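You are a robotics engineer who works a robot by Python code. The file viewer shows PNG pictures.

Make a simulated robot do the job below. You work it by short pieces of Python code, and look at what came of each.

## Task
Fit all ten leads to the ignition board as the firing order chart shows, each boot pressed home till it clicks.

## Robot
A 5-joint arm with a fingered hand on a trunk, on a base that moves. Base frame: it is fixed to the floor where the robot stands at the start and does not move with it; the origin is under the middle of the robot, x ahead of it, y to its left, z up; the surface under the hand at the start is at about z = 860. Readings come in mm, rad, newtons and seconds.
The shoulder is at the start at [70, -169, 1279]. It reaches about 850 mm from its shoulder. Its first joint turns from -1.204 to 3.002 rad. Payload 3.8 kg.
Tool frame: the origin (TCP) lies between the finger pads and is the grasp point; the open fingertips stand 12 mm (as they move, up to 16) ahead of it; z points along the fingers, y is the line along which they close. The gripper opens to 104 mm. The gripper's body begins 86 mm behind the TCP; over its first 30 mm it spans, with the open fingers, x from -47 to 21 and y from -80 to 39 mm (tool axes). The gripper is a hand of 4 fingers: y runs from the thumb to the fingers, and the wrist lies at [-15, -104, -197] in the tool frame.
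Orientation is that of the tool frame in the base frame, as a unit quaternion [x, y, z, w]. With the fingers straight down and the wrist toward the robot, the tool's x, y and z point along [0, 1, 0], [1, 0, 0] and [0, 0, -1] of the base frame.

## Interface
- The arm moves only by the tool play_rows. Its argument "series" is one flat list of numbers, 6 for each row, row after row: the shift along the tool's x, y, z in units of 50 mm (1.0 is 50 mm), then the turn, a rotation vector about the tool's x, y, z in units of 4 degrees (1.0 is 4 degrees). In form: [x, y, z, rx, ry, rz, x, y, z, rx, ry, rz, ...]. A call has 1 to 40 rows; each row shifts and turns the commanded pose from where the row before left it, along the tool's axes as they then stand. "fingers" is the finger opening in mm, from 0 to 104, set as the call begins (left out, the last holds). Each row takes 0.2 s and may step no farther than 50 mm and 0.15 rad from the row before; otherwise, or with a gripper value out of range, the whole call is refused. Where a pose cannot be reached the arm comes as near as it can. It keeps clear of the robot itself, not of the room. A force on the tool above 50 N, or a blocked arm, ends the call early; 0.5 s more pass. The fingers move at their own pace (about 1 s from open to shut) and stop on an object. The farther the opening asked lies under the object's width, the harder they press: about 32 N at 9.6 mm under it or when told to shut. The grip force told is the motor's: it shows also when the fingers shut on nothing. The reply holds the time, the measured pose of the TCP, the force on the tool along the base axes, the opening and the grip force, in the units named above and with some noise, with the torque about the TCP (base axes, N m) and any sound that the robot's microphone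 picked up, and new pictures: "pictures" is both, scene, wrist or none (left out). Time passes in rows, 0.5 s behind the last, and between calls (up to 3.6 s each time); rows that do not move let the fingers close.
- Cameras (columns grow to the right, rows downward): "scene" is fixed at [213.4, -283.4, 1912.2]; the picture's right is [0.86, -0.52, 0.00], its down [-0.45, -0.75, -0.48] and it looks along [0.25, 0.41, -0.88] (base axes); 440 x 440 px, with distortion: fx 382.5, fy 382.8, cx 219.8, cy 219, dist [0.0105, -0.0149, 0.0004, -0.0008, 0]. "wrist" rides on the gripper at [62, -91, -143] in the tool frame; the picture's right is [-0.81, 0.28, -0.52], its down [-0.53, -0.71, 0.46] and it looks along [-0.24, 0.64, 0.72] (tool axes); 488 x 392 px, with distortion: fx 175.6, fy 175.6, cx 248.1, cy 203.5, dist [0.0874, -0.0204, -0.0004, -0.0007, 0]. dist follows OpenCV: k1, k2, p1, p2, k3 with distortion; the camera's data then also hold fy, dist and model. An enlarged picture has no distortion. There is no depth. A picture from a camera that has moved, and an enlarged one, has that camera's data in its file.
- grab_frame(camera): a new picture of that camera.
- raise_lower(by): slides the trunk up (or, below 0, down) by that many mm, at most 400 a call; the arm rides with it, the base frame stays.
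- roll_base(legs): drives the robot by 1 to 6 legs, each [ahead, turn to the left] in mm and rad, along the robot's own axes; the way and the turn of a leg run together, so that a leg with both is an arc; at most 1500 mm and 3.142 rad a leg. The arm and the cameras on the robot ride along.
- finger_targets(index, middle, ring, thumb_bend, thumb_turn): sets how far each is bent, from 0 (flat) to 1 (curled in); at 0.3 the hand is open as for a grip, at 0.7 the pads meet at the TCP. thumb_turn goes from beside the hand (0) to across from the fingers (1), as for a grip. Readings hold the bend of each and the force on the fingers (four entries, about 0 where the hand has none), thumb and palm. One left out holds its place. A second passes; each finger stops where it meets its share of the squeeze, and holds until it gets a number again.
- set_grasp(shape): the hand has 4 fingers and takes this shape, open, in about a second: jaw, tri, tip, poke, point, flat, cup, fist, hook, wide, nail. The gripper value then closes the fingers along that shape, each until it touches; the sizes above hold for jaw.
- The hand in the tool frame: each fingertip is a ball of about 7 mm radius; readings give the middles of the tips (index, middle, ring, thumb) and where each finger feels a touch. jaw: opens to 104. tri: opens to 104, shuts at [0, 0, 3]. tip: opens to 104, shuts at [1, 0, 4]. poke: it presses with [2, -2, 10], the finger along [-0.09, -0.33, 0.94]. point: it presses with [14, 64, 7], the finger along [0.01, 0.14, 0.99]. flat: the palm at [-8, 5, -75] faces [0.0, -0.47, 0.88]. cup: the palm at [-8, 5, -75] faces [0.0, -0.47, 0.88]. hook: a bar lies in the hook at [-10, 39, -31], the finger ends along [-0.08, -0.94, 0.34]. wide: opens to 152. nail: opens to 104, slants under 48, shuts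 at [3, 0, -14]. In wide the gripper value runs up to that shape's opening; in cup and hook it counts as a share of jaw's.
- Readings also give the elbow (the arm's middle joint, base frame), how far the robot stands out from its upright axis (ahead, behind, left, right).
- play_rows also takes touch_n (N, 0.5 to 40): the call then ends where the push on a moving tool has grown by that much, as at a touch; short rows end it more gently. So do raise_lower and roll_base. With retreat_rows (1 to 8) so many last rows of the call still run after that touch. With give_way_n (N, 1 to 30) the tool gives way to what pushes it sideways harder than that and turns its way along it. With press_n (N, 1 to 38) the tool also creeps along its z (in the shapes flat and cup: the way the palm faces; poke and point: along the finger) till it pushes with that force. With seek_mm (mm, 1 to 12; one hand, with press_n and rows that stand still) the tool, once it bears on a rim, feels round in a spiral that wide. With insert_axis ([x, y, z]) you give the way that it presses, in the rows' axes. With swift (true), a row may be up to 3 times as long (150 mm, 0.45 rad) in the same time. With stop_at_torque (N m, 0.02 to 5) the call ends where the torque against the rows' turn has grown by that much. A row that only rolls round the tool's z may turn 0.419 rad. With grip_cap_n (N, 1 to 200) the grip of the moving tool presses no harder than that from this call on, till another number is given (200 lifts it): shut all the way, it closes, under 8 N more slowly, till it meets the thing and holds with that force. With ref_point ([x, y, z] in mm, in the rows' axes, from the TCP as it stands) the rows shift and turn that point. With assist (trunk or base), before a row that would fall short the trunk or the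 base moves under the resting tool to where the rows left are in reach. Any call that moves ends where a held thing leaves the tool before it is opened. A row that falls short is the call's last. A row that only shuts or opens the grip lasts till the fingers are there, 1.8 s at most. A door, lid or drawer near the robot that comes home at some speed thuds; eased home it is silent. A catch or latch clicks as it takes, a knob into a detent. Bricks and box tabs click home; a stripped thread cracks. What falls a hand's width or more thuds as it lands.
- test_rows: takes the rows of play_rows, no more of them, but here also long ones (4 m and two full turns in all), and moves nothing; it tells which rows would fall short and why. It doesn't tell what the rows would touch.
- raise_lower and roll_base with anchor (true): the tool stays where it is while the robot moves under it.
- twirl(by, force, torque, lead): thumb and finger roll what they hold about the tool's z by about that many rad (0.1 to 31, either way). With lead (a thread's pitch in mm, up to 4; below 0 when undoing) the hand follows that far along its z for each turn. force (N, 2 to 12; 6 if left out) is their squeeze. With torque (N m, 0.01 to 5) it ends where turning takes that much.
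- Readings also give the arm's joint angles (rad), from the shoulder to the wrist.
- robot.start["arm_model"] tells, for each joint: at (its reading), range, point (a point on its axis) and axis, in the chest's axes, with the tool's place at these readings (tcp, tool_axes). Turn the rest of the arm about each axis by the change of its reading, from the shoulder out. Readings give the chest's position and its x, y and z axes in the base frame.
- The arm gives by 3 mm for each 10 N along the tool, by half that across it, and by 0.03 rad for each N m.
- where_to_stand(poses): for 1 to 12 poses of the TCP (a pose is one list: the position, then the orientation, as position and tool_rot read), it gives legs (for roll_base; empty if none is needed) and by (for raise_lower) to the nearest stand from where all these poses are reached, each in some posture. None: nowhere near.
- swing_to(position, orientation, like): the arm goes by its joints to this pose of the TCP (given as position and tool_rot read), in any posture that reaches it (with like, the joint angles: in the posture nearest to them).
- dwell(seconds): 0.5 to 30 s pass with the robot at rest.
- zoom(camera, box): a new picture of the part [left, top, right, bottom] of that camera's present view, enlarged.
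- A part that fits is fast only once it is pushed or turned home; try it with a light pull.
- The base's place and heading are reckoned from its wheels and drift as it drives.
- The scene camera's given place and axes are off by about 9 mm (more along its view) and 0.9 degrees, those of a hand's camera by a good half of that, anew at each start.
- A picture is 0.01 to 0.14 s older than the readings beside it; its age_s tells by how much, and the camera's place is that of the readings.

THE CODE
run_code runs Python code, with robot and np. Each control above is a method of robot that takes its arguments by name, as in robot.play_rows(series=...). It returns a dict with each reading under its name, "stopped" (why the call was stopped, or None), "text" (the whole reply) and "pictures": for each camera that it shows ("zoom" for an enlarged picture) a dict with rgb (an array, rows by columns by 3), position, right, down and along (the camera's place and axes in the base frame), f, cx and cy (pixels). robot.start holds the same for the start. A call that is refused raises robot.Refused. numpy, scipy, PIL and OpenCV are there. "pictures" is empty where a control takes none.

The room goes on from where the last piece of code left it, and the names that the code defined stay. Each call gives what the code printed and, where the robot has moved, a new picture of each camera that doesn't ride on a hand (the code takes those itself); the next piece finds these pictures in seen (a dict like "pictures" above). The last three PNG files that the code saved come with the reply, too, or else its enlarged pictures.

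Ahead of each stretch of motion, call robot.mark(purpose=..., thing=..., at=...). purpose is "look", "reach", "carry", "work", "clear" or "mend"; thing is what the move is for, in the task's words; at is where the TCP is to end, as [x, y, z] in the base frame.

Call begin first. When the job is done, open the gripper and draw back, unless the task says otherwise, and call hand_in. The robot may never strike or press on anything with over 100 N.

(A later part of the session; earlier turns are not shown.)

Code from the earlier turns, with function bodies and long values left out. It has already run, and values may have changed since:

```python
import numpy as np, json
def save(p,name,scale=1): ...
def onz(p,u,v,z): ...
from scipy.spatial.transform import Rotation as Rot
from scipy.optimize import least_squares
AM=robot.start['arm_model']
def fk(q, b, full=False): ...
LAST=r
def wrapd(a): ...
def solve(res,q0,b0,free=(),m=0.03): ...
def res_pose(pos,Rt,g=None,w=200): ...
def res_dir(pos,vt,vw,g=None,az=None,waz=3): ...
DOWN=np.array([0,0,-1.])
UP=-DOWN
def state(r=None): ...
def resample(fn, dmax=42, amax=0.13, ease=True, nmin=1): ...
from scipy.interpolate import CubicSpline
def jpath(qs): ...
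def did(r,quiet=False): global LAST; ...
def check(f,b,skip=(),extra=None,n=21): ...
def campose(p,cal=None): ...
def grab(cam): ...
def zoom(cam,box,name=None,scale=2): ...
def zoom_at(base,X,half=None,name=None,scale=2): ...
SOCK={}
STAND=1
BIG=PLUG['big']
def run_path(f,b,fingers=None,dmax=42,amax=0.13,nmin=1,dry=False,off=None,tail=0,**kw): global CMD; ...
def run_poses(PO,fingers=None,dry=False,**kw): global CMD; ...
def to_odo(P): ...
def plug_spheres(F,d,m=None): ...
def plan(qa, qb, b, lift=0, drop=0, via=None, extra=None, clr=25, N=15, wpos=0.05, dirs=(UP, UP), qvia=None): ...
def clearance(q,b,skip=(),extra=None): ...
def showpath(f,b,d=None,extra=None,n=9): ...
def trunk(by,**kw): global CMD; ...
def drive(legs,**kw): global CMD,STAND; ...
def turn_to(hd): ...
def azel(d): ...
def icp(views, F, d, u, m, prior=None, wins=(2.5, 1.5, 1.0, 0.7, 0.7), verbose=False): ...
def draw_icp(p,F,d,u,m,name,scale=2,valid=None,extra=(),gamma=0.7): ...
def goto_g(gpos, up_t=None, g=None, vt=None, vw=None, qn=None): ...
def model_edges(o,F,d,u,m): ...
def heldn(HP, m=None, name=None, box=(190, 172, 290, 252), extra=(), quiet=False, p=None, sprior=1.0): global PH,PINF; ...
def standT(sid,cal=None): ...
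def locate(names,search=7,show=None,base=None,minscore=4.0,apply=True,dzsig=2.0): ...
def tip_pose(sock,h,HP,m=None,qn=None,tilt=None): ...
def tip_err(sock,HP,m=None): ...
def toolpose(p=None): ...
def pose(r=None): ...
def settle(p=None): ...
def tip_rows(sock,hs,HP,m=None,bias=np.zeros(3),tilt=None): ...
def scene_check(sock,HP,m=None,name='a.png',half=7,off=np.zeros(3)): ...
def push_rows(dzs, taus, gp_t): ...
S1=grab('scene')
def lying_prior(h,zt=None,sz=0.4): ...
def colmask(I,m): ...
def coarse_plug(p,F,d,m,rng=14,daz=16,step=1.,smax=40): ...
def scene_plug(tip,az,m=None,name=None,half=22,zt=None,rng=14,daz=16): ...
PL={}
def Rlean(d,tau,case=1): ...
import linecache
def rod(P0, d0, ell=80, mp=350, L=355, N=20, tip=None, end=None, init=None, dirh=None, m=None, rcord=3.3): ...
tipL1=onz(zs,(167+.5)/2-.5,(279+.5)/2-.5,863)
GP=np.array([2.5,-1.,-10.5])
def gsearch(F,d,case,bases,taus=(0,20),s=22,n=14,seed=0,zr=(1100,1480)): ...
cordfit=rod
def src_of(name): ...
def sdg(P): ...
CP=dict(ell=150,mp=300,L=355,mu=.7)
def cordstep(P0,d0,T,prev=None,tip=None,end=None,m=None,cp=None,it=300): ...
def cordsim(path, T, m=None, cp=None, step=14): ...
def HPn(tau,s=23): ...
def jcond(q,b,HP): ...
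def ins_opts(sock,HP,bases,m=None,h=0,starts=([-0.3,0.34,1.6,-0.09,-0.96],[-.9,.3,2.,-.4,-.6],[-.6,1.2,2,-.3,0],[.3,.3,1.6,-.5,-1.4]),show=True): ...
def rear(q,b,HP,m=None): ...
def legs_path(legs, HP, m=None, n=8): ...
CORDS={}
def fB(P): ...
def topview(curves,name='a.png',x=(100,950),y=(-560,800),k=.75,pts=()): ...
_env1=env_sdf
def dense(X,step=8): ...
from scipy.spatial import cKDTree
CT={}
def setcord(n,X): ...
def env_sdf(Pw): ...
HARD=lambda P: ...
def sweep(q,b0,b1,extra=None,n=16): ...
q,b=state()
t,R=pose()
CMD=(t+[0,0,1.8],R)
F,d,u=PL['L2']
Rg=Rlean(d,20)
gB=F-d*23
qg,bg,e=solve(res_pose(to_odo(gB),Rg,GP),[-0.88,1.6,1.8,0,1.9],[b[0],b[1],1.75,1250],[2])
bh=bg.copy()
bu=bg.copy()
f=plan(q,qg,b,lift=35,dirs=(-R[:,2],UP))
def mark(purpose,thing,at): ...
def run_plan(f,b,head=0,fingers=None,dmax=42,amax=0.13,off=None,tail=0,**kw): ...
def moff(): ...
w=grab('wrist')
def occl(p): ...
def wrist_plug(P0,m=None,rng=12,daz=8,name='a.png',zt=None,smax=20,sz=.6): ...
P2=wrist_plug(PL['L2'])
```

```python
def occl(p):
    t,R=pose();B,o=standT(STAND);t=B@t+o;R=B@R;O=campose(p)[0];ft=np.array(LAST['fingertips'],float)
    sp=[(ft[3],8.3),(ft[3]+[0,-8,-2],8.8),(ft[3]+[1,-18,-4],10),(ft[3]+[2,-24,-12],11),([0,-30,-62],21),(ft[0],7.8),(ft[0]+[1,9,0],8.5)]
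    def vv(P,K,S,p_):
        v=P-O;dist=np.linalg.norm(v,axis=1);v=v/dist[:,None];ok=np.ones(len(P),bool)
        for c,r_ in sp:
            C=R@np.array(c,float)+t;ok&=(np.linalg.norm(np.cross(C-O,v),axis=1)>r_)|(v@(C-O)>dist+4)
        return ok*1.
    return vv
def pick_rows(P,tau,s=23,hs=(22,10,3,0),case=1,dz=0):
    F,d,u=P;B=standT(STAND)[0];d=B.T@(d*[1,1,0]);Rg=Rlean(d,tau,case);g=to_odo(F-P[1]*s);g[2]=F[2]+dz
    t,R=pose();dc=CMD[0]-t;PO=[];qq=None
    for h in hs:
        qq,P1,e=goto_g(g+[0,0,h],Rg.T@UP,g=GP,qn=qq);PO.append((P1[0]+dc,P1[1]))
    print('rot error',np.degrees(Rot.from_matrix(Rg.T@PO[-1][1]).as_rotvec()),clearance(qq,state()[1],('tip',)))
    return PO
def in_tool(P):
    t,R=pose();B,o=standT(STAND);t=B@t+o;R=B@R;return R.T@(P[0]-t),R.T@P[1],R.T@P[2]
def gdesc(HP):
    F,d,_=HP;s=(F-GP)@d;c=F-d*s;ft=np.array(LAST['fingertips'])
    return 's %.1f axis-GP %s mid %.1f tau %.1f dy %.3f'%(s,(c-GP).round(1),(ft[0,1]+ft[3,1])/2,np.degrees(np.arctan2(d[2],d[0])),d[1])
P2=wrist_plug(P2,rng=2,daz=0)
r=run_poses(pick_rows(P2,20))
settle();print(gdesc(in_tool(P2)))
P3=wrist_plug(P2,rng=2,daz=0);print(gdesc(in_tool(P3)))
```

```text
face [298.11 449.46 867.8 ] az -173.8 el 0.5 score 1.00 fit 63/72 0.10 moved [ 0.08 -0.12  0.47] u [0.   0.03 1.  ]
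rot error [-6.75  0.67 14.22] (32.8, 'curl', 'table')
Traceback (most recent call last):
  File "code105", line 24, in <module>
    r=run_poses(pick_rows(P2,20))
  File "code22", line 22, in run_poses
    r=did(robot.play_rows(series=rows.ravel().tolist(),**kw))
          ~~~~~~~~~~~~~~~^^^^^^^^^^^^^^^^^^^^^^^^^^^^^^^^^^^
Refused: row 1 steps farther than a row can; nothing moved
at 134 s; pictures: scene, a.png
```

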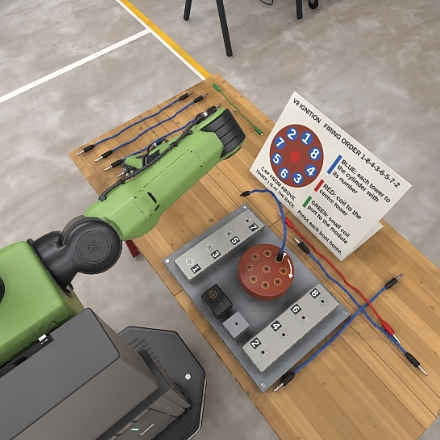

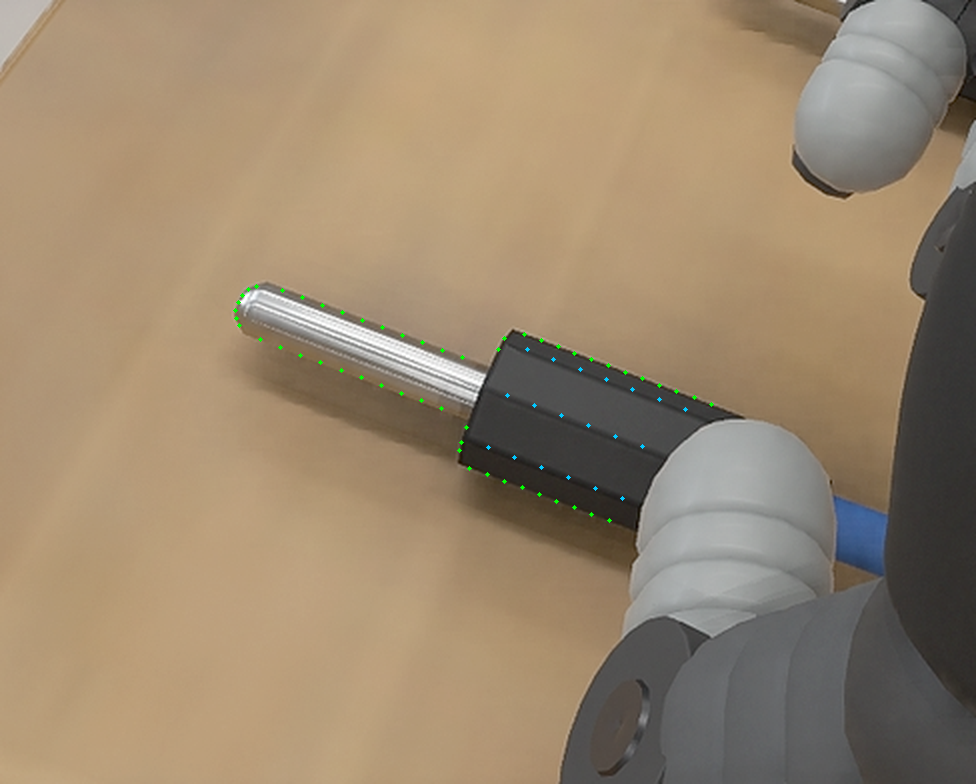

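```python
def soft_solve(g,Rg,gpt_=None,freez=True,wr=(70,70,50),wq=25):
    # posture (and trunk height) near the present one that puts tool point gpt_ at g (odometry frame)
    gpt_=GP if gpt_ is None else gpt_;q,b=state();off=pose()[0]-fk(q,b)[0];dR=pose()[1]@fk(q,b)[1].T
    def f(x):
        bb=b.copy();bb[3]+=x[5]*100*freez;t,R=fk(x[:5],bb);R=dR@R
        return np.r_[t+off+R@gpt_-g,Rot.from_matrix(R@Rg.T).as_rotvec()*wr,(x[:5]-q)*wq*.2,x[5]*.01]
    x=least_squares(f,np.r_[q,0]).x;e=f(x);print('soft: dq',x[:5]-q,'dz %.1f'%(x[5]*100),'pos err',e[:3],'rot err',np.degrees(e[3:6]/wr))
    return x[:5],x[5]*100
def go_q(qn,n=None,**kw):
    # relative move to posture qn from the present one
    q,b=state();t0,R0=fk(q,b);n=n or max(1,int(np.ceil(max(np.linalg.norm(fk(qn,b)[0]-t0)/30,np.linalg.norm(Rot.from_matrix(R0.T@fk(qn,b)[1]).as_rotvec())/.1))))
    PO=[]
    for s in np.arange(1,n+1)/n:
        t,R=fk(q+(qn-q)*s,b);PO.append((t-t0+CMD[0],R@R0.T@CMD[1]))
    return run_poses(PO,**kw)
def pick_target(P,tau,s=23,case=1,dz=0):
    F,d,u=P;B=standT(STAND)[0];Rg=Rlean(B.T@(d*[1,1,0]),tau,case);g=to_odo(F-d*s);g[2]=F[2]+dz;return g,Rg
print(CMD[0]-pose()[0],np.degrees(Rot.from_matrix(CMD[1]@pose()[1].T).as_rotvec()))
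P2=(np.r_[P2[0][:2],867.5],P2[1],P2[2])
qn,dz=soft_solve(*pick_target(P2,20))
```

```text
[ 0.71 -1.8  -4.2 ] [ 0.01  0.16 -0.18]
soft: dq [ 0.    0.02  0.01 -0.    0.01] dz -46.1 pos err [ 0. -0.  0.] rot err [0.01 0.   0.  ]
at 134 s; pictures: none, as the robot has not moved
```

```python
r=go_q(qn)
settle();qn,dz=soft_solve(*pick_target(P2,20))
r=trunk(dz+1)
settle();print(gdesc(in_tool(P2)))
P3=wrist_plug(P2,rng=2,daz=0);print(gdesc(in_tool(P3)))
```

```text
t134 pos[324.6 452.2 900.2] q[-0.85  1.71  1.85 -0.01  1.94] base(0.0 0.7 96.82deg z1287.9) F[0.6, 0.8, 0.8] gap30.2 ff0.2 | STOP: None ["joints allow a turn about the tool's z of: [0.0, 0.0]"]
   rows 1 err [-0.33  2.23  1.55] [ 0.04 -0.09 -0.46]
soft: dq [ 0.    0.    0.   -0.01  0.  ] dz -45.2 pos err [0. 0. 0.] rot err [-0.    0.    0.01]
t135 pos[323.5 452.5 857.1] q[-0.85  1.71  1.85 -0.01  1.94] base(1.6 1.6 96.82deg z1244.3) F[-1.1, 0.5, 0.0] gap30.2 ff0.2 | STOP: None 
s 24.4 axis-GP [-0.6  0.3  1.7] mid -0.5 tau 19.7 dy 0.004
face [299.32 449.23 869.22] az -173.9 el 0.1 score 1.00 fit 69/69 0.10 moved [ 1.21 -0.24  1.72] u [-0.    0.03  1.  ]
s 23.2 axis-GP [ 0.  -0.1 -0. ] mid -0.5 tau 20.0 dy 0.006
at 135 s; pictures: scene, a.png
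```

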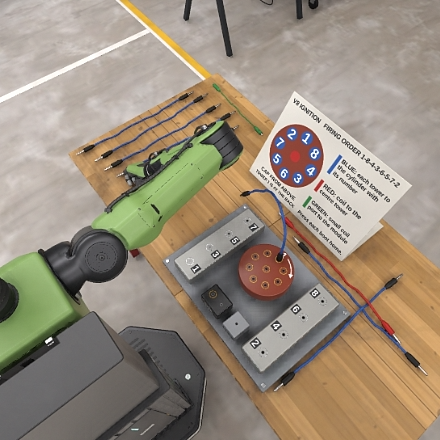

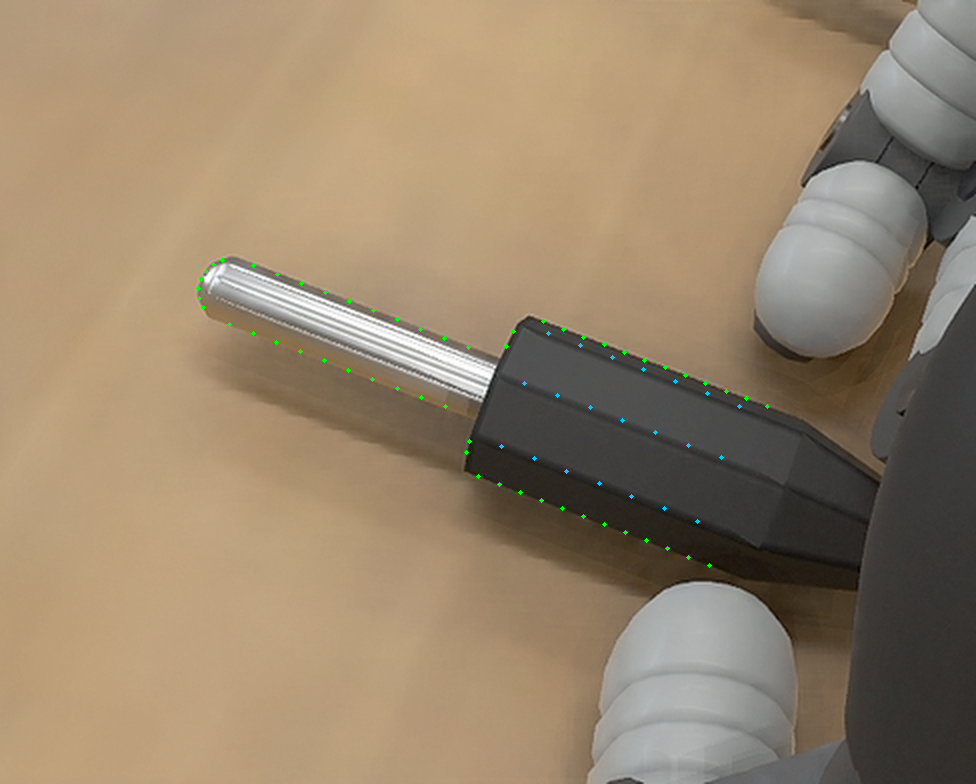

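```python
def hands(r=None):
    r=r or LAST;print('  tips',r['fingertips'][0],r['fingertips'][3],'ff',r['finger forces'],'touch',r.get('touch') and [r['touch'][0],r['touch'][3]],'M',r['moment'])
def close(cap=16,n=3):
    r=did(robot.play_rows(series=[0]*(6*n),fingers=0,grip_cap_n=cap));hands();return r
def held2(HP,m=None,name='a.png',box=(180,165,300,261),extra=(),quiet=False,p=None,wide=False):
    m=m or BIG;p=p or zoom('wrist',box);t,R=settle();B,o=standT(STAND);t=B@t+o;R=B@R;Ft,dt,ut=HP
    ft=np.array(LAST['fingertips']);ym=(ft[0,1]+ft[3,1])/2;vv=occl(p)
    def pr(F,d,u):
        Fl,dl=R.T@(F-t),R.T@d;c=Fl-dl*((Fl-GP)@dl)
        return np.r_[(c[1]-ym-0.5)/1.,(c[2]-GP[2])/2.5,dl[1]/.1]
    best=None;sc_=lambda i:i['n']+i['ntip']-60*i['rms'];c0=Ft-dt*((Ft-GP)@dt);s0=(Ft-GP)@dt;cands=[]
    for da in(0,-5,5,-10,10)+((-16,16,-23,23,-30,30) if wide else()):
        for ds in(0,2,-2):
            d0=Rot.from_rotvec([0,np.radians(da),0]).apply(dt);cands.append((c0+d0*(s0+ds),d0))
    for F0,d0 in cands:
        for rl in(0,22):
            F,d,u,inf=icp([(p,vv)],R@F0+t,R@d0,R@Rot.from_rotvec(d0*np.radians(rl)).apply(ut),m,pr,(2,1.2,.8,.6,.6))
            K=inf['D'][0][1][3];inf['ntip']=int(((K==3)&(np.abs(inf['raw'][0])<.3)&(inf['D'][0][4]>.2)).sum())
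            if best is None or sc_(inf)>sc_(best[3]): best=(F,d,u,inf)
        if best[3]['n']>.88*best[3]['of'] and best[3]['ntip']>5: break
    F,d,u,inf=best
    if name: draw_icp(p,F,d,u,m,name,1.5,valid=vv,extra=extra)
    H=R.T@(F-t),R.T@d,R.T@u;global PH;PH=p
    if not quiet: print(gdesc(H),'tilt %.1f fit %d/%d tip %d %.2f'%(np.degrees(np.arccos(-d[2])),inf['n'],inf['of'],inf['ntip'],inf['rms']),'tip',H[0]+m['pin']*H[1])
    return H
HP=in_tool(P3)
mark('reach','blue lead 2, near boot',pose()[0])
r=close(16)
HP=held2(HP)
```

```text
t137 pos[323.2 451.4 856.6] q[-0.85  1.71  1.85 -0.01  1.94] base(-0.1 0.9 96.82deg z1244.5) F[-0.8, 0.4, 1.8] gap8.2 ff9.1 | STOP: None ['mean force: [0.02, 0.04, 0.53]', 'touch: [[1.7, 5.6, -11.8], -, -, [2.7, -8.8, -12.7]]', "joints allow a turn about the tool's z of: [0.0, 0.0]"]
  tips [3.9, 10.7, -12.5] [3.5, -14.1, -15.0] ff [8.9, 0.1, 0.0, 0.0, 7.9, 0.0] touch [[1.7, 5.6, -11.8], [2.7, -8.8, -12.7]] M [-0.01, -0.01, 0.0]
s 23.2 axis-GP [-0.1 -0.2  0.3] mid -1.7 tau 20.5 dy 0.003 tilt 89.7 fit 57/57 tip 7 0.07 tip [52.23 -1.02  8.5 ]
at 137 s; pictures: scene, a.png
```

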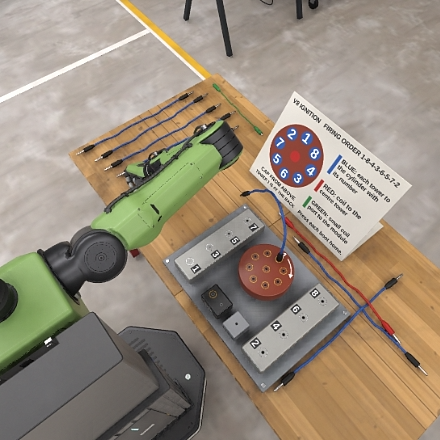

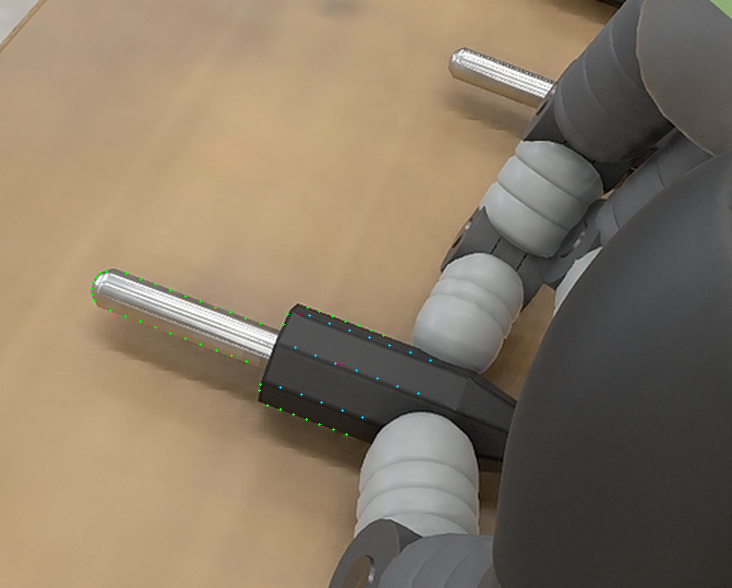

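```python
mark('carry','blue lead 2 to cap tower 2',SOCK['t2']+[14,0,18])
r=trunk(90);hands()
HP=held2(HP,wide=True)
```

```text
t139 pos[325.5 452.6 946.3] q[-0.85  1.71  1.85 -0.01  1.94] base(1.2 2.0 96.82deg z1335.6) F[1.0, 0.2, -0.8] gap7.9 ff11.2 | STOP: None ['touch: [[1.7, 6.3, -9.1], -, -, [2.3, -9.3, -11.1]]']
  tips [3.7, 10.2, -12.6] [3.5, -14.1, -15.0] ff [12.3, 0.0, 0.0, 0.0, 11.8, 0.1] touch [[1.7, 6.3, -9.1], [2.3, -9.3, -11.1]] M [0.02, 0.04, -0.01]
s 23.4 axis-GP [-0.2 -0.2  0.5] mid -2.0 tau 19.3 dy 0.032 tilt 90.9 fit 57/57 tip 7 0.06 tip [52.76  0.54  7.62]
at 139 s; pictures: scene, a.png
```

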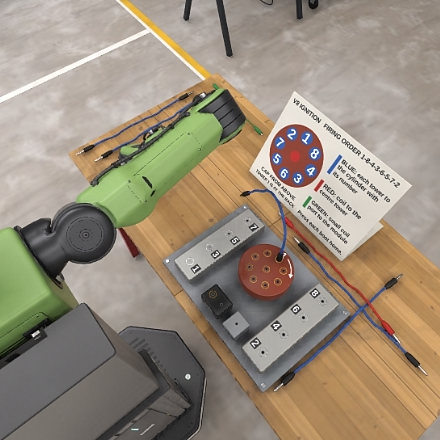

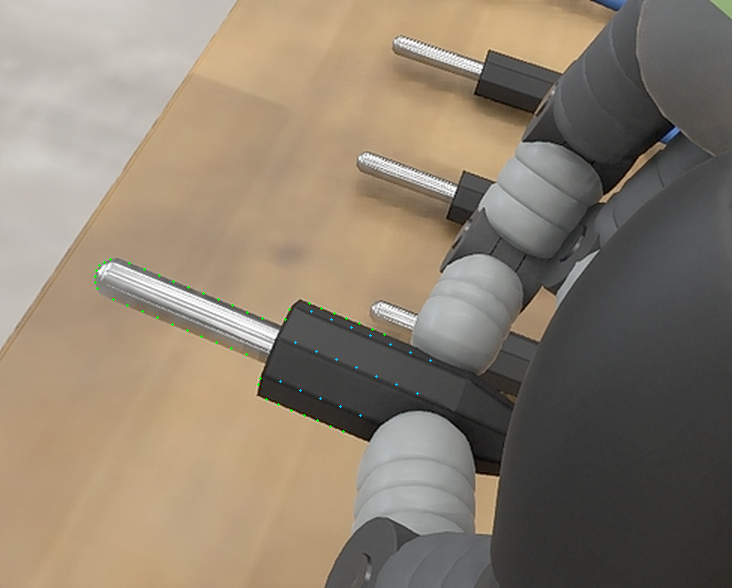

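```python
r=trunk(1478-state()[1][3]);hands()
HP=held2(HP,wide=True)
q,b=state();EX=plug_spheres(HP[0],HP[1])
(qi,bi),=ins_opts(SOCK['t2'],HP,[(0,0,40,1478)],h=-30)
def tilted(HP,deg): return Rot.from_rotvec([0,-np.radians(deg),0]).apply(HP[1])
def tipg(HP,m=None): return HP[0]+(m or BIG)['pin']*HP[1]
T0=cordsim([(PL['L2'][0]-40*PL['L2'][1],-PL['L2'][1]),rear(q,b,HP)],np.tile(-PL['L2'][1],(17,1)))[-1][1]
cur=[];pts=[]
for off,tl,c in(([25,45,60],0,(0,0,255)),([25,45,60],6,(200,0,200)),([40,45,55],10,(0,180,180))):
    qc,_,e=solve(res_dir(SOCK['t2']+off,tilted(HP,tl),DOWN,g=tipg(HP)),qi,bi);f1=plan(q,qc,b,extra=EX,wpos=.1)
    qh,_,e=solve(res_dir(SOCK['t2']+[0,0,25],HP[1],DOWN,g=tipg(HP)),qi,bi)
    pa=legs_path([('q',f1,b),('b',qc,b,bi),('q',jpath([qc,qh]),bi),('q',jpath([qh,qi]),bi)],HP,n=5)
    o=cordsim(pa,T0);print(off,qc,'tail',[X[-1].round().tolist() for X,_ in o[::5]],np.round(azel(o[-1][1][-1])),sweep(qc,b,bi,EX))
    cur+=[(X,c) for X,_ in o[::5]]+[(np.array([p_[0] for p_ in pa]),(255,128,0))];pts+=[X[-1] for X,_ in o]
topview(cur,'b.png',pts=pts)
```

```text
t141 pos[ 325.1  451.7 1089.3] q[-0.85  1.71  1.85 -0.01  1.94] base(0.6 1.6 96.82deg z1477.4) F[0.1, 0.1, -0.8] gap7.9 ff11.1 | STOP: None ['touch: [[2.0, 6.3, -10.7], -, -, [1.8, -9.0, -10.8]]']
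  tips [3.7, 10.2, -12.6] [3.5, -14.1, -15.0] ff [12.4, 0.0, 0.0, 0.0, 11.6, 0.0] touch [[2.0, 6.3, -10.7], [1.8, -9.0, -10.8]] M [-0.02, 0.02, -0.02]
s 23.1 axis-GP [-0.2  0.1  0.7] mid -2.0 tau 16.9 dy 0.044 tilt 93.2 fit 57/57 tip 7 0.07 tip [53.05  1.43  5.6 ]
b [0. 0.] hd 40 z 1478 [-0.41  0.42  1.58  0.16 -1.03] zaz 5 sv 66 elbow [ 176. -253. 1182.] (3.8, 'thenar', 'cap')
Traceback (most recent call last):
  File "code11", line 17, in solve
    r=least_squares(f,x0,bounds=(lo,hi),max_nfev=60)
  File "code11", line 14, in f
    q,b=un(x);t,R=fk(q,b);return np.r_[res(t,R),0.02*(x-x0)]
                  ~~^^^^^
  File "code7", line 21, in fk
    o=fk_chest(q,full);B=Rz(b[2]);t=np.array([b[0],b[1],b[3]])
  File "code7", line 18, in fk_chest
    return R@T0+t,R@R0
           ~^~~
ValueError: matmul: Input operand 1 has a mismatch in its core dimension 0, with gufunc signature (n?,k),(k,m?)->(n?,m?) (size 17 is different from 3)
at 142 s; pictures: scene, a.png
```

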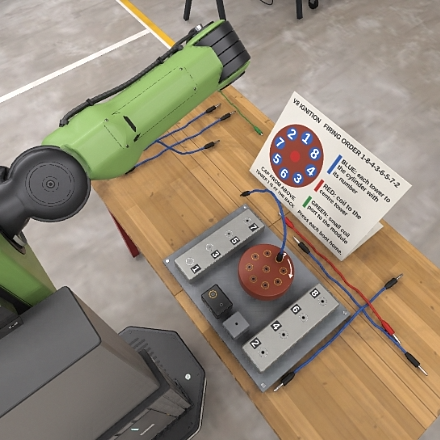

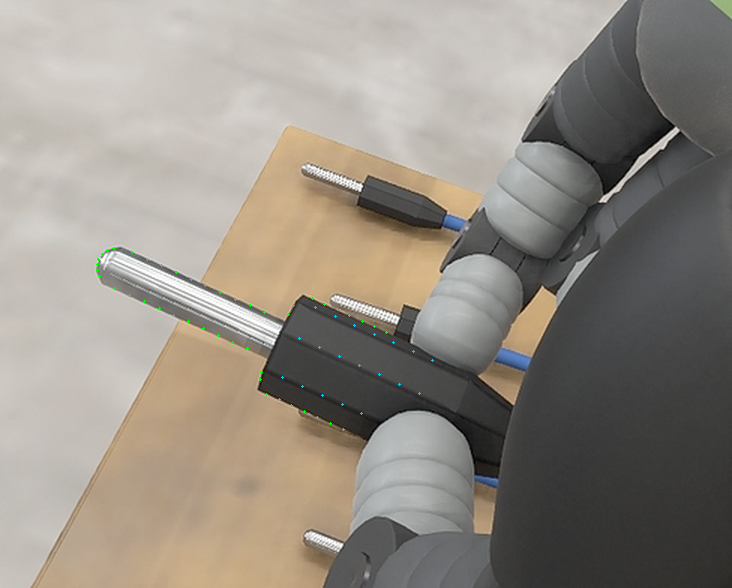

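```python
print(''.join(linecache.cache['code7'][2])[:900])
import types,dis
def used_globals():
    s=set()
    def walk(c):
        for i in dis.get_instructions(c):
            if i.opname=='LOAD_GLOBAL': s.add(i.argval)
        for k in c.co_consts:
            if isinstance(k,types.CodeType): walk(k)
    for n,f_ in list(globals().items()):
        if isinstance(f_,types.FunctionType) and f_.__code__.co_filename.startswith('code'): walk(f_.__code__)
    return sorted(n for n in s if n in globals() and not callable(globals()[n]) and not isinstance(globals()[n],types.ModuleType))
print(used_globals())
```

```text
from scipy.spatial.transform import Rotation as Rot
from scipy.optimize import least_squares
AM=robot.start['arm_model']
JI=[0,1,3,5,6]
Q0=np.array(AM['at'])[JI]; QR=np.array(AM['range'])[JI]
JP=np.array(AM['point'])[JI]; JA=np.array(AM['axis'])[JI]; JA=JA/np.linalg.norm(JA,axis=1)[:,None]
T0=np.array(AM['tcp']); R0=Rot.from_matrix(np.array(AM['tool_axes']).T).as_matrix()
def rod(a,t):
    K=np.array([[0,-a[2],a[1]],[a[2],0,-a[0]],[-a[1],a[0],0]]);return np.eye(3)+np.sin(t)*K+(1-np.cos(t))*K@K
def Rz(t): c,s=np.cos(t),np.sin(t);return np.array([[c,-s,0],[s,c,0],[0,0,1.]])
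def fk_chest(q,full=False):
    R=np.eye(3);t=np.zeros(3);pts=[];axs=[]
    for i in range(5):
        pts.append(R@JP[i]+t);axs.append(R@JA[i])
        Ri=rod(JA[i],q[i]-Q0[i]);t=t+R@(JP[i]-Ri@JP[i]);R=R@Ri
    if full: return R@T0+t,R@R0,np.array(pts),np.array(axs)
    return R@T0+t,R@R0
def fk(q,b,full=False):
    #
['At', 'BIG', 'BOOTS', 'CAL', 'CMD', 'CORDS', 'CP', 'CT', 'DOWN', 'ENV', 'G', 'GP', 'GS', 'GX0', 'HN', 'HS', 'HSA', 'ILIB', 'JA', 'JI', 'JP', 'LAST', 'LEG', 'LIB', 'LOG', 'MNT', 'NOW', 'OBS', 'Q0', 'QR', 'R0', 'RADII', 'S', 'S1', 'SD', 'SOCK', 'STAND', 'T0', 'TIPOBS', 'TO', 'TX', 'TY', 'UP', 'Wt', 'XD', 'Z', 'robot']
at 142 s; pictures: none, as the robot has not moved
```

```python
import re
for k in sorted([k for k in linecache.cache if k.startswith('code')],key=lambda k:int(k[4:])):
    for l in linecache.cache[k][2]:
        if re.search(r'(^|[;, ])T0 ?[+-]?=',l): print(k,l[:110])
T0=np.array(AM['tcp']);print(fk(*state())[0]-pose()[0])
SAFE={n:globals()[n] for n in ['T0','R0','Q0','QR','JA','JP','JI','G','GP','UP','DOWN','XD','MNT','SD','GX0','GS','BIG','ENV','SOCK','CAL','LOG','CP','BOOTS','CORDS','CT']}
SAFEF={n:f_ for n,f_ in globals().items() if isinstance(f_,types.FunctionType)}
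def guard():
    for n,v in SAFE.items():
        if globals()[n] is not v: print('RESTORED',n);globals()[n]=v
    for n,v in SAFEF.items():
        if not callable(globals()[n]): print('RESTORED',n);globals()[n]=v
def carry_try(sock,HP,Tc,cands,qi,bi,m=None,name='b.png'):
    q,b=state();EX=plug_spheres(HP[0],HP[1],m);cur=[];pts=[];out=[]
    for (off,tl),c in zip(cands,[(0,0,255),(200,0,200),(0,180,180),(150,150,0),(0,0,0)]):
        qc,_,e=solve(res_dir(sock+off,tilted(HP,tl),DOWN,g=tipg(HP,m)),qi,bi);f1=plan(q,qc,b,extra=EX,wpos=.1)
        qh,_,e=solve(res_dir(sock+[0,0,25],HP[1],DOWN,g=tipg(HP,m)),qi,bi)
        pa=legs_path([('q',f1,b),('b',qc,b,bi),('q',jpath([qc,qh]),bi),('q',jpath([qh,qi]),bi)],HP,m,n=5)
        o=cordsim(pa,Tc);print(off,tl,qc,'tail',[X[-1].round().astype(int).tolist() for X,_ in o[::5]],np.round(azel(o[-1][1][-1])),sweep(qc,b,bi,EX)[0]);out.append((qc,f1,o))
        cur+=[(X,c) for X,_ in o[::5]]+[(np.array([p_[0] for p_ in pa]),(255,128,0))];pts+=[X[-1] for X,_ in o]
    topview(cur,name,pts=pts);return out
q,b=state()
Tc=cordsim([(PL['L2'][0]-40*PL['L2'][1],-PL['L2'][1]),rear(q,b,HP)],np.tile(-PL['L2'][1],(17,1)))[-1]
print(Tc[0][-1]);Tc=Tc[1]
cs=carry_try(SOCK['t2'],HP,Tc,[([25,45,60],0),([25,45,60],6),([40,45,55],10)],qi,bi)
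print(onz(seen['scene'] if False else S1,215,144.5,863))
```

```text
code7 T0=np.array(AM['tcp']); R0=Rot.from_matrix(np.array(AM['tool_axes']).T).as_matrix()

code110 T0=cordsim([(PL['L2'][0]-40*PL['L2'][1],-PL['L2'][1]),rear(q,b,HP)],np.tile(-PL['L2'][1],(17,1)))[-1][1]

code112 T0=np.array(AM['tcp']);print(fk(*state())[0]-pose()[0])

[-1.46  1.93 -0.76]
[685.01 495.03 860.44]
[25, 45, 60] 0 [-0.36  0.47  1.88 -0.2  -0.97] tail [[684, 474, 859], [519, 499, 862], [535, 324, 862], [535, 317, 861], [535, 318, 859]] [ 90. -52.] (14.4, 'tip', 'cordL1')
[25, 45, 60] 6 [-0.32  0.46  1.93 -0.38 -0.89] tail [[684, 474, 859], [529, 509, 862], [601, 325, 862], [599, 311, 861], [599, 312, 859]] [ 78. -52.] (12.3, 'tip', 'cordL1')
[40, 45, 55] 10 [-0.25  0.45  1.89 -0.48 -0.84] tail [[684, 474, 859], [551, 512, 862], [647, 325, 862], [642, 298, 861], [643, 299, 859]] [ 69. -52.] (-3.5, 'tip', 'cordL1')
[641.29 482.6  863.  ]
at 142 s; pictures: b.png
```

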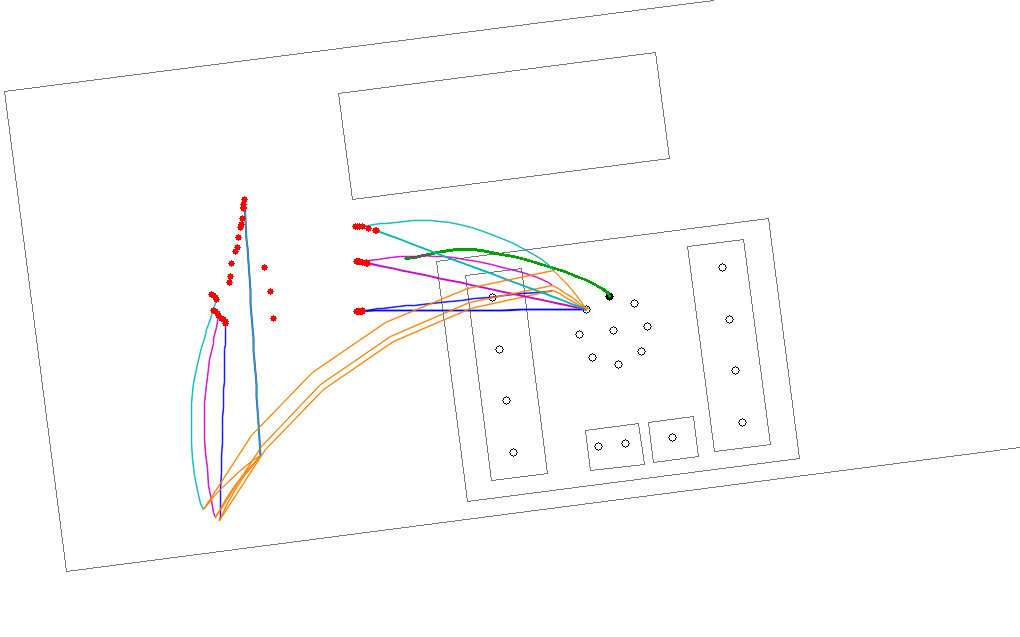

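```python
pz=zoom('scene',(150,115,240,205),'a.png',2)
def _t():
    q,b=state();b0=b.copy();b0[3]=1244.5
    for ell in(100,120,150):
        for mp in(120,300):
            row=[]
            for mu in(.3,.5,.7):
                o=cordsim([(PL['L2'][0]-40*PL['L2'][1],-PL['L2'][1]),rear(q,b,HP)],np.tile(-PL['L2'][1],(17,1)),cp=dict(CP,ell=ell,mp=mp,mu=mu))[-1];row.append((o[0][-1][:2].round().astype(int).tolist(),int(azel(o[1][-1])[1])))
            X,T=cordfit(SOCK['t1']+[0,0,40],UP,ell,mp,N=16,tip=tipL1)
            print(ell,mp,row,'L1 el %.0f'%azel(T[-1])[1])
_t()
```

```text
100 120 [([664, 493], -8), ([667, 494], -9), ([669, 494], -10)] L1 el -5
100 300 [([664, 493], -6), ([669, 494], -8), ([671, 494], -10)] L1 el -4
120 120 [([677, 494], -16), ([679, 495], -17), ([680, 495], -18)] L1 el -61
120 300 [([673, 494], -13), ([675, 494], -14), ([678, 495], -16)] L1 el -54
150 120 [([687, 493], -29), ([687, 494], -29), ([687, 495], -29)] L1 el -63
150 300 [([684, 494], -25), ([684, 495], -26), ([685, 495], -26)] L1 el -61
at 143 s; pictures: a.png
```

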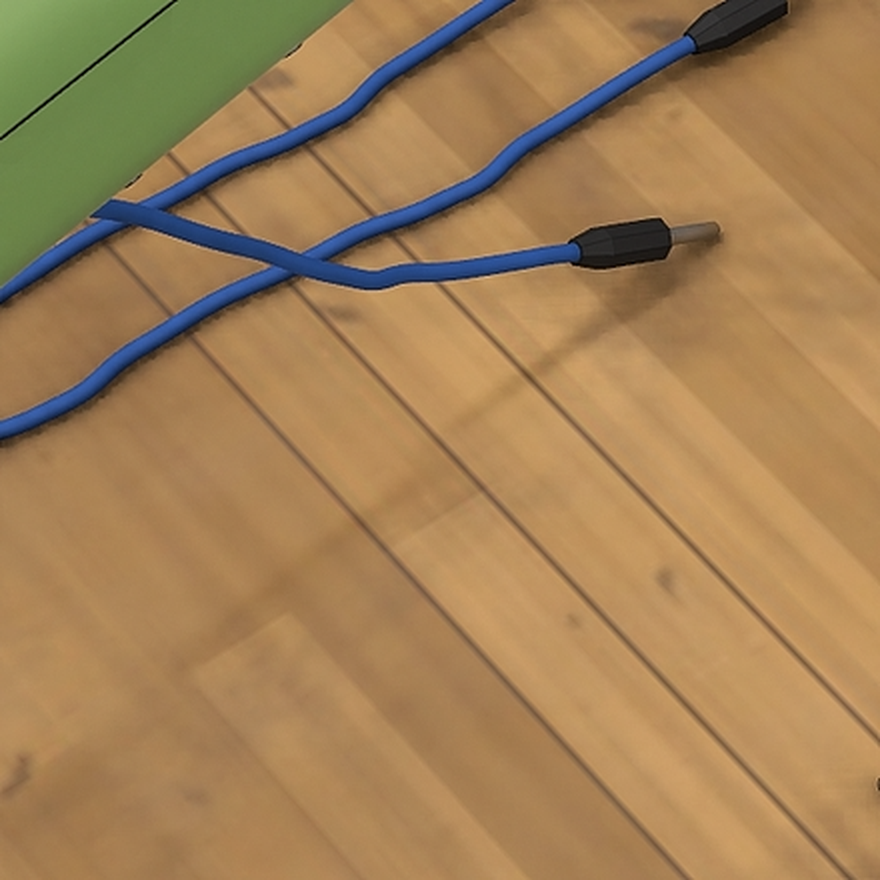

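```python
cs=carry_try(SOCK['t2'],HP,Tc,[([22,45,60],4)],qi,bi);qc,f,_=cs[0];q,b=state()
r=run_plan(f,b,dmax=30,amax=.11,off=moff(),fingers=0,grip_cap_n=15);hands()
HP=held2(HP,wide=True)
```

```text
[22, 45, 60] 4 [-0.34  0.46  1.92 -0.32 -0.92] tail [[684, 474, 859], [524, 506, 862], [577, 326, 862], [577, 314, 861], [577, 315, 859]] [ 82. -52.] (15.6, 'tip', 'cordL1')
t148 pos[ 256.5  516.5 1058.4] q[-0.34  0.45  1.92 -0.33 -0.93] base(0.8 1.9 96.82deg z1477.9) F[-0.3, 0.1, -0.9] gap7.8 ff10.4 | STOP: None ['touch: [[0.5, 6.2, -9.9], -, -, [0.6, -9.3, -11.2]]', "joints allow a turn about the tool's z of: [0.0, 0.0]"]
   rows 19 err [-3.87  0.07  0.57] [ 0.02 -0.04  0.03]
  tips [3.7, 10.2, -12.6] [3.5, -14.1, -15.0] ff [12.3, 0.0, 0.0, 0.1, 12.0, 0.0] touch [[0.5, 6.2, -9.9], [0.6, -9.3, -11.2]] M [-0.03, 0.02, 0.02]
s 23.1 axis-GP [-0.1 -0.3  0.4] mid -2.0 tau 13.2 dy 0.046 tilt 7.7 fit 61/64 tip 7 0.09 tip [54.08  1.18  2.04]
at 148 s; pictures: scene, b.png, a.png
```

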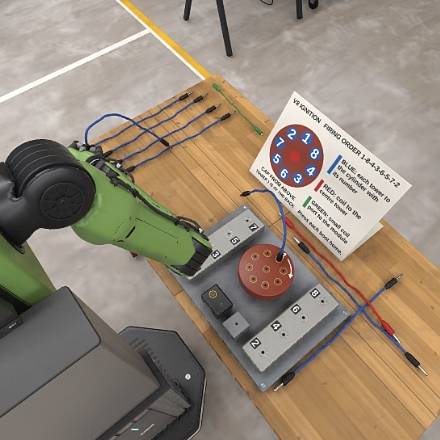

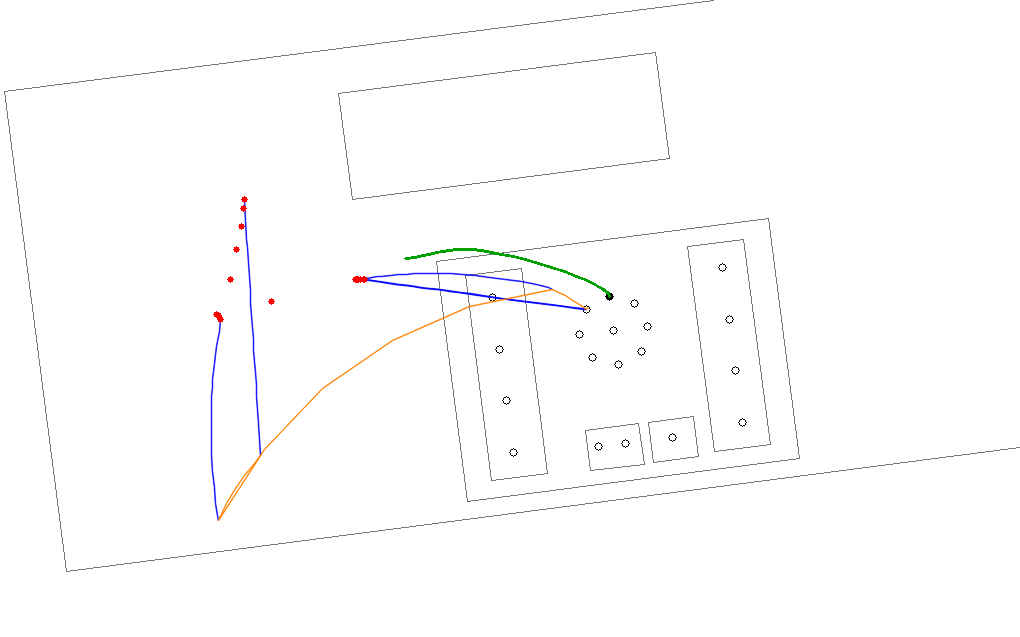

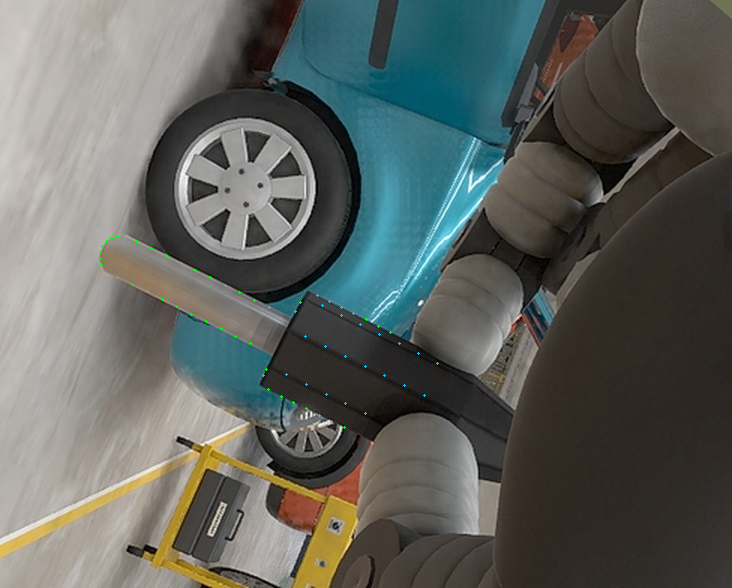

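```python
pz=zoom('scene',(130,105,210,185),'a.png',2)
```

```text
at 148 s; pictures: a.png
```

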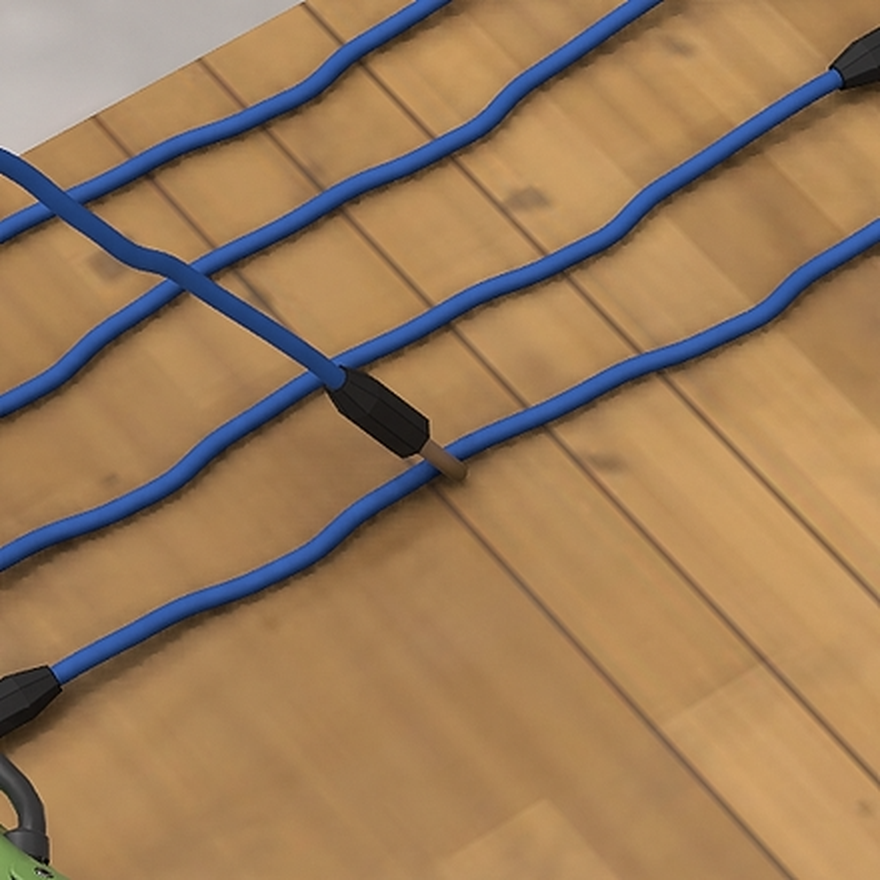

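```python
def turn_to(hd,**kw): return drive([[0,np.radians(wrapd(hd-np.degrees(state()[1][2])))]],**kw)
print(sweep(state()[0],state()[1],bi,plug_spheres(HP[0],HP[1])))
r=turn_to(40,touch_n=10);hands()
HP=held2(HP,wide=True)
locate(['t2','t7','t5','t6','t3','t4','tc','t8','c7','c5'],show='b.png')
w=grab('wrist');save(w,'w.png',2)
```

```text
((17.3, 'tip', 'cordL1'), np.float64(1.0))
t156 pos[ 570.7   73.3 1059.8] q[-0.34  0.45  1.92 -0.33 -0.93] base(0.6 1.5 40.65deg z1477.9) F[0.9, 0.0, -0.9] gap8.0 ff10.8 | STOP: None ['touch: [[-0.2, 5.2, -8.7], -, -, [2.6, -9.1, -10.8]]']
  tips [3.7, 10.2, -12.6] [1.9, -13.6, -15.3] ff [12.3, 0.1, 0.1, 0.1, 12.0, 0.0] touch [[-0.2, 5.2, -8.7], [2.6, -9.1, -10.8]] M [0.0, 0.05, 0.02]
s 22.4 axis-GP [-0.3  0.5  1.8] mid -1.7 tau 10.8 dy -0.033 tilt 11.0 fit 64/64 tip 7 0.10 tip [53.58 -2.22  1.06]
locate: shift [-0.26  0.38 -0.69] turn 0.04 {'t2': 0.08, 't7': 0.09, 'c7': 0.03, 'c5': 0.02}
at 157 s; pictures: scene, a.png, b.png, w.png
```

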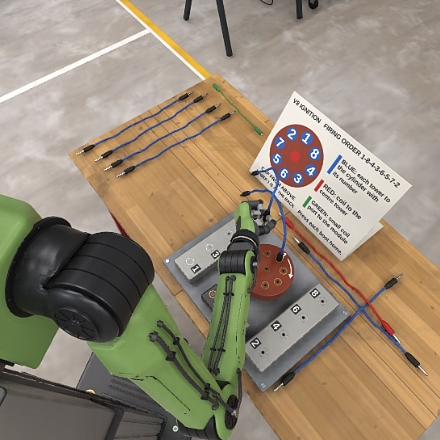

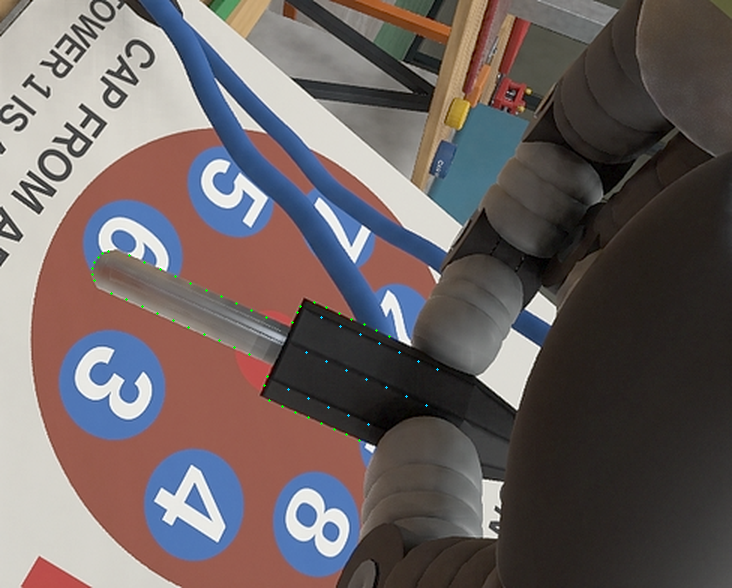

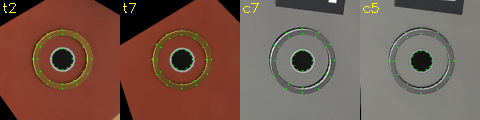

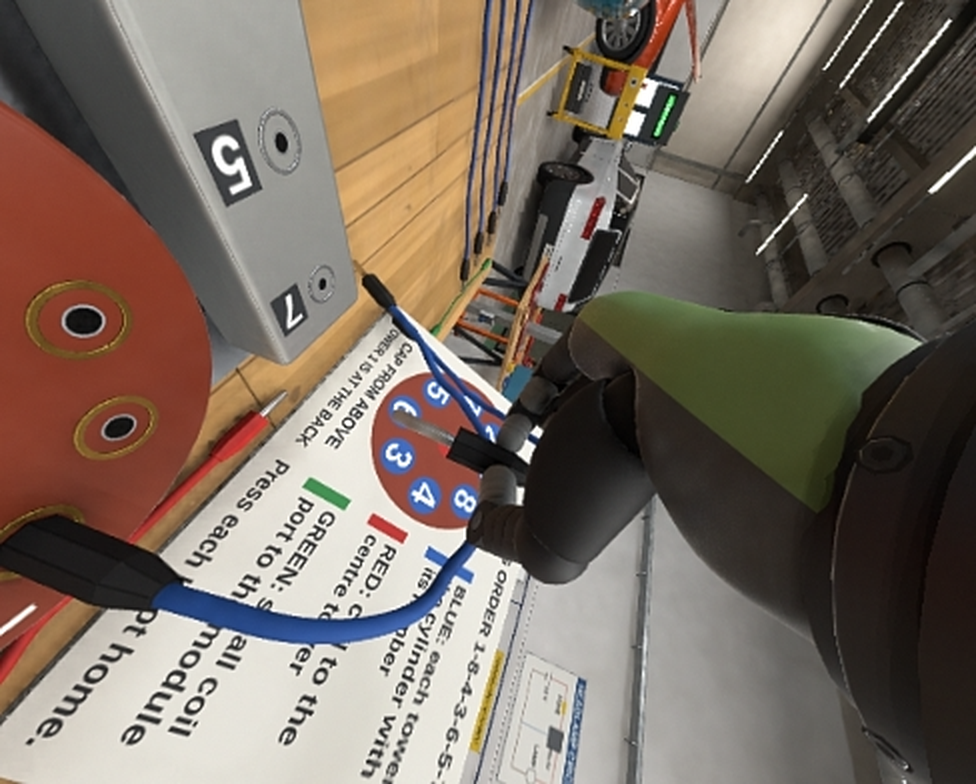

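```python
def tip_q(sock,h,HP,m=None,bias=np.zeros(3),qn=None,dtau=0,piv=None):
    # posture that puts the pin's tip h above the socket, plug upright (corrects the model by the measured pose)
    q,b=state();t,R=pose();tm,Rm=fk(q,b);dR=R@Rm.T;off=t-tm;tg=to_odo(sock+bias)+[0,0,h];g=tipg(HP,m)
    def res(t_,R_):
        R_=dR@R_;return np.r_[t_+off+R_@g-tg,200*(R_@HP[1]-DOWN)]
    qq,_,e=solve(res,q if qn is None else qn,b)
    if e>.5: print('tip_q residual',e)
    return qq
def go_qs(qs,**kw):
    q,b=state();t0,R0_=fk(q,b);PO=[]
    for qq in qs:
        t,R=fk(qq,b);PO.append((t-t0+CMD[0],R@R0_.T@CMD[1]))
    return run_poses(PO,**kw)
def hover(sock,HP,h=14,m=None,up=25,**kw):
    q,b=state();q1=tip_q(sock,h+up,HP,m);q2=tip_q(sock,h,HP,m,qn=q1);EX=plug_spheres(HP[0],HP[1],m)
    f=CubicSpline([0,.7,1],[q,q1,q2],bc_type='natural');ss=resample(lambda s:fk(f(s),b),20,.07,nmin=3)
    print(check(f,b,('tip',),EX,9));return go_qs([f(s) for s in ss],**kw)
mark('carry','blue lead 2 to cap tower 2',SOCK['t2']+[14,0,50])
r=hover(SOCK['t2'],HP,14);hands()
HP=held2(HP,wide=True,box=(165,155,285,251),extra=[SOCK['t2']]);print('tip-socket',tip_err(SOCK['t2'],HP))
p=scene_check(SOCK['t2'],HP,name='b.png')
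pz=zoom('scene',(225,150,305,230),'c.png',1.5)
```

```text
(((13.3, 'plug', 'cap'), np.float64(1.0)), np.float64(0.59))
t159 pos[ 546.6   18.3 1014.4] q[-0.48  0.55  1.62  0.35 -0.95] base(-0.2 1.7 40.69deg z1477.9) F[-0.5, -0.4, -0.5] gap7.9 ff10.6 | STOP: None ['touch: [[0.7, 5.4, -9.8], -, -, [2.1, -9.2, -11.8]]', "joints allow a turn about the tool's z of: [0.0, 0.0]"]
   rows 8 err [-2.27  0.76  0.93] [ 0.08  0.03 -0.06]
  tips [3.1, 9.6, -13.1] [2.7, -13.9, -15.2] ff [10.4, 0.0, 0.1, 0.0, 10.1, 0.1] touch [[0.7, 5.4, -9.8], [2.1, -9.2, -11.8]] M [-0.04, 0.0, -0.02]
s 23.2 axis-GP [-0.3  0.1  1.8] mid -2.2 tau 9.4 dy 0.020 tilt 3.4 fit 60/64 tip 7 0.09 tip [54.66  0.11 -0.02]
tip-socket [-2.68  2.92 12.86]
px per mm [[6.2, -3.5], [-4.2, -5.9], [0.8, -3.0]]
at 159 s; pictures: scene, a.png, b.png, c.png
```

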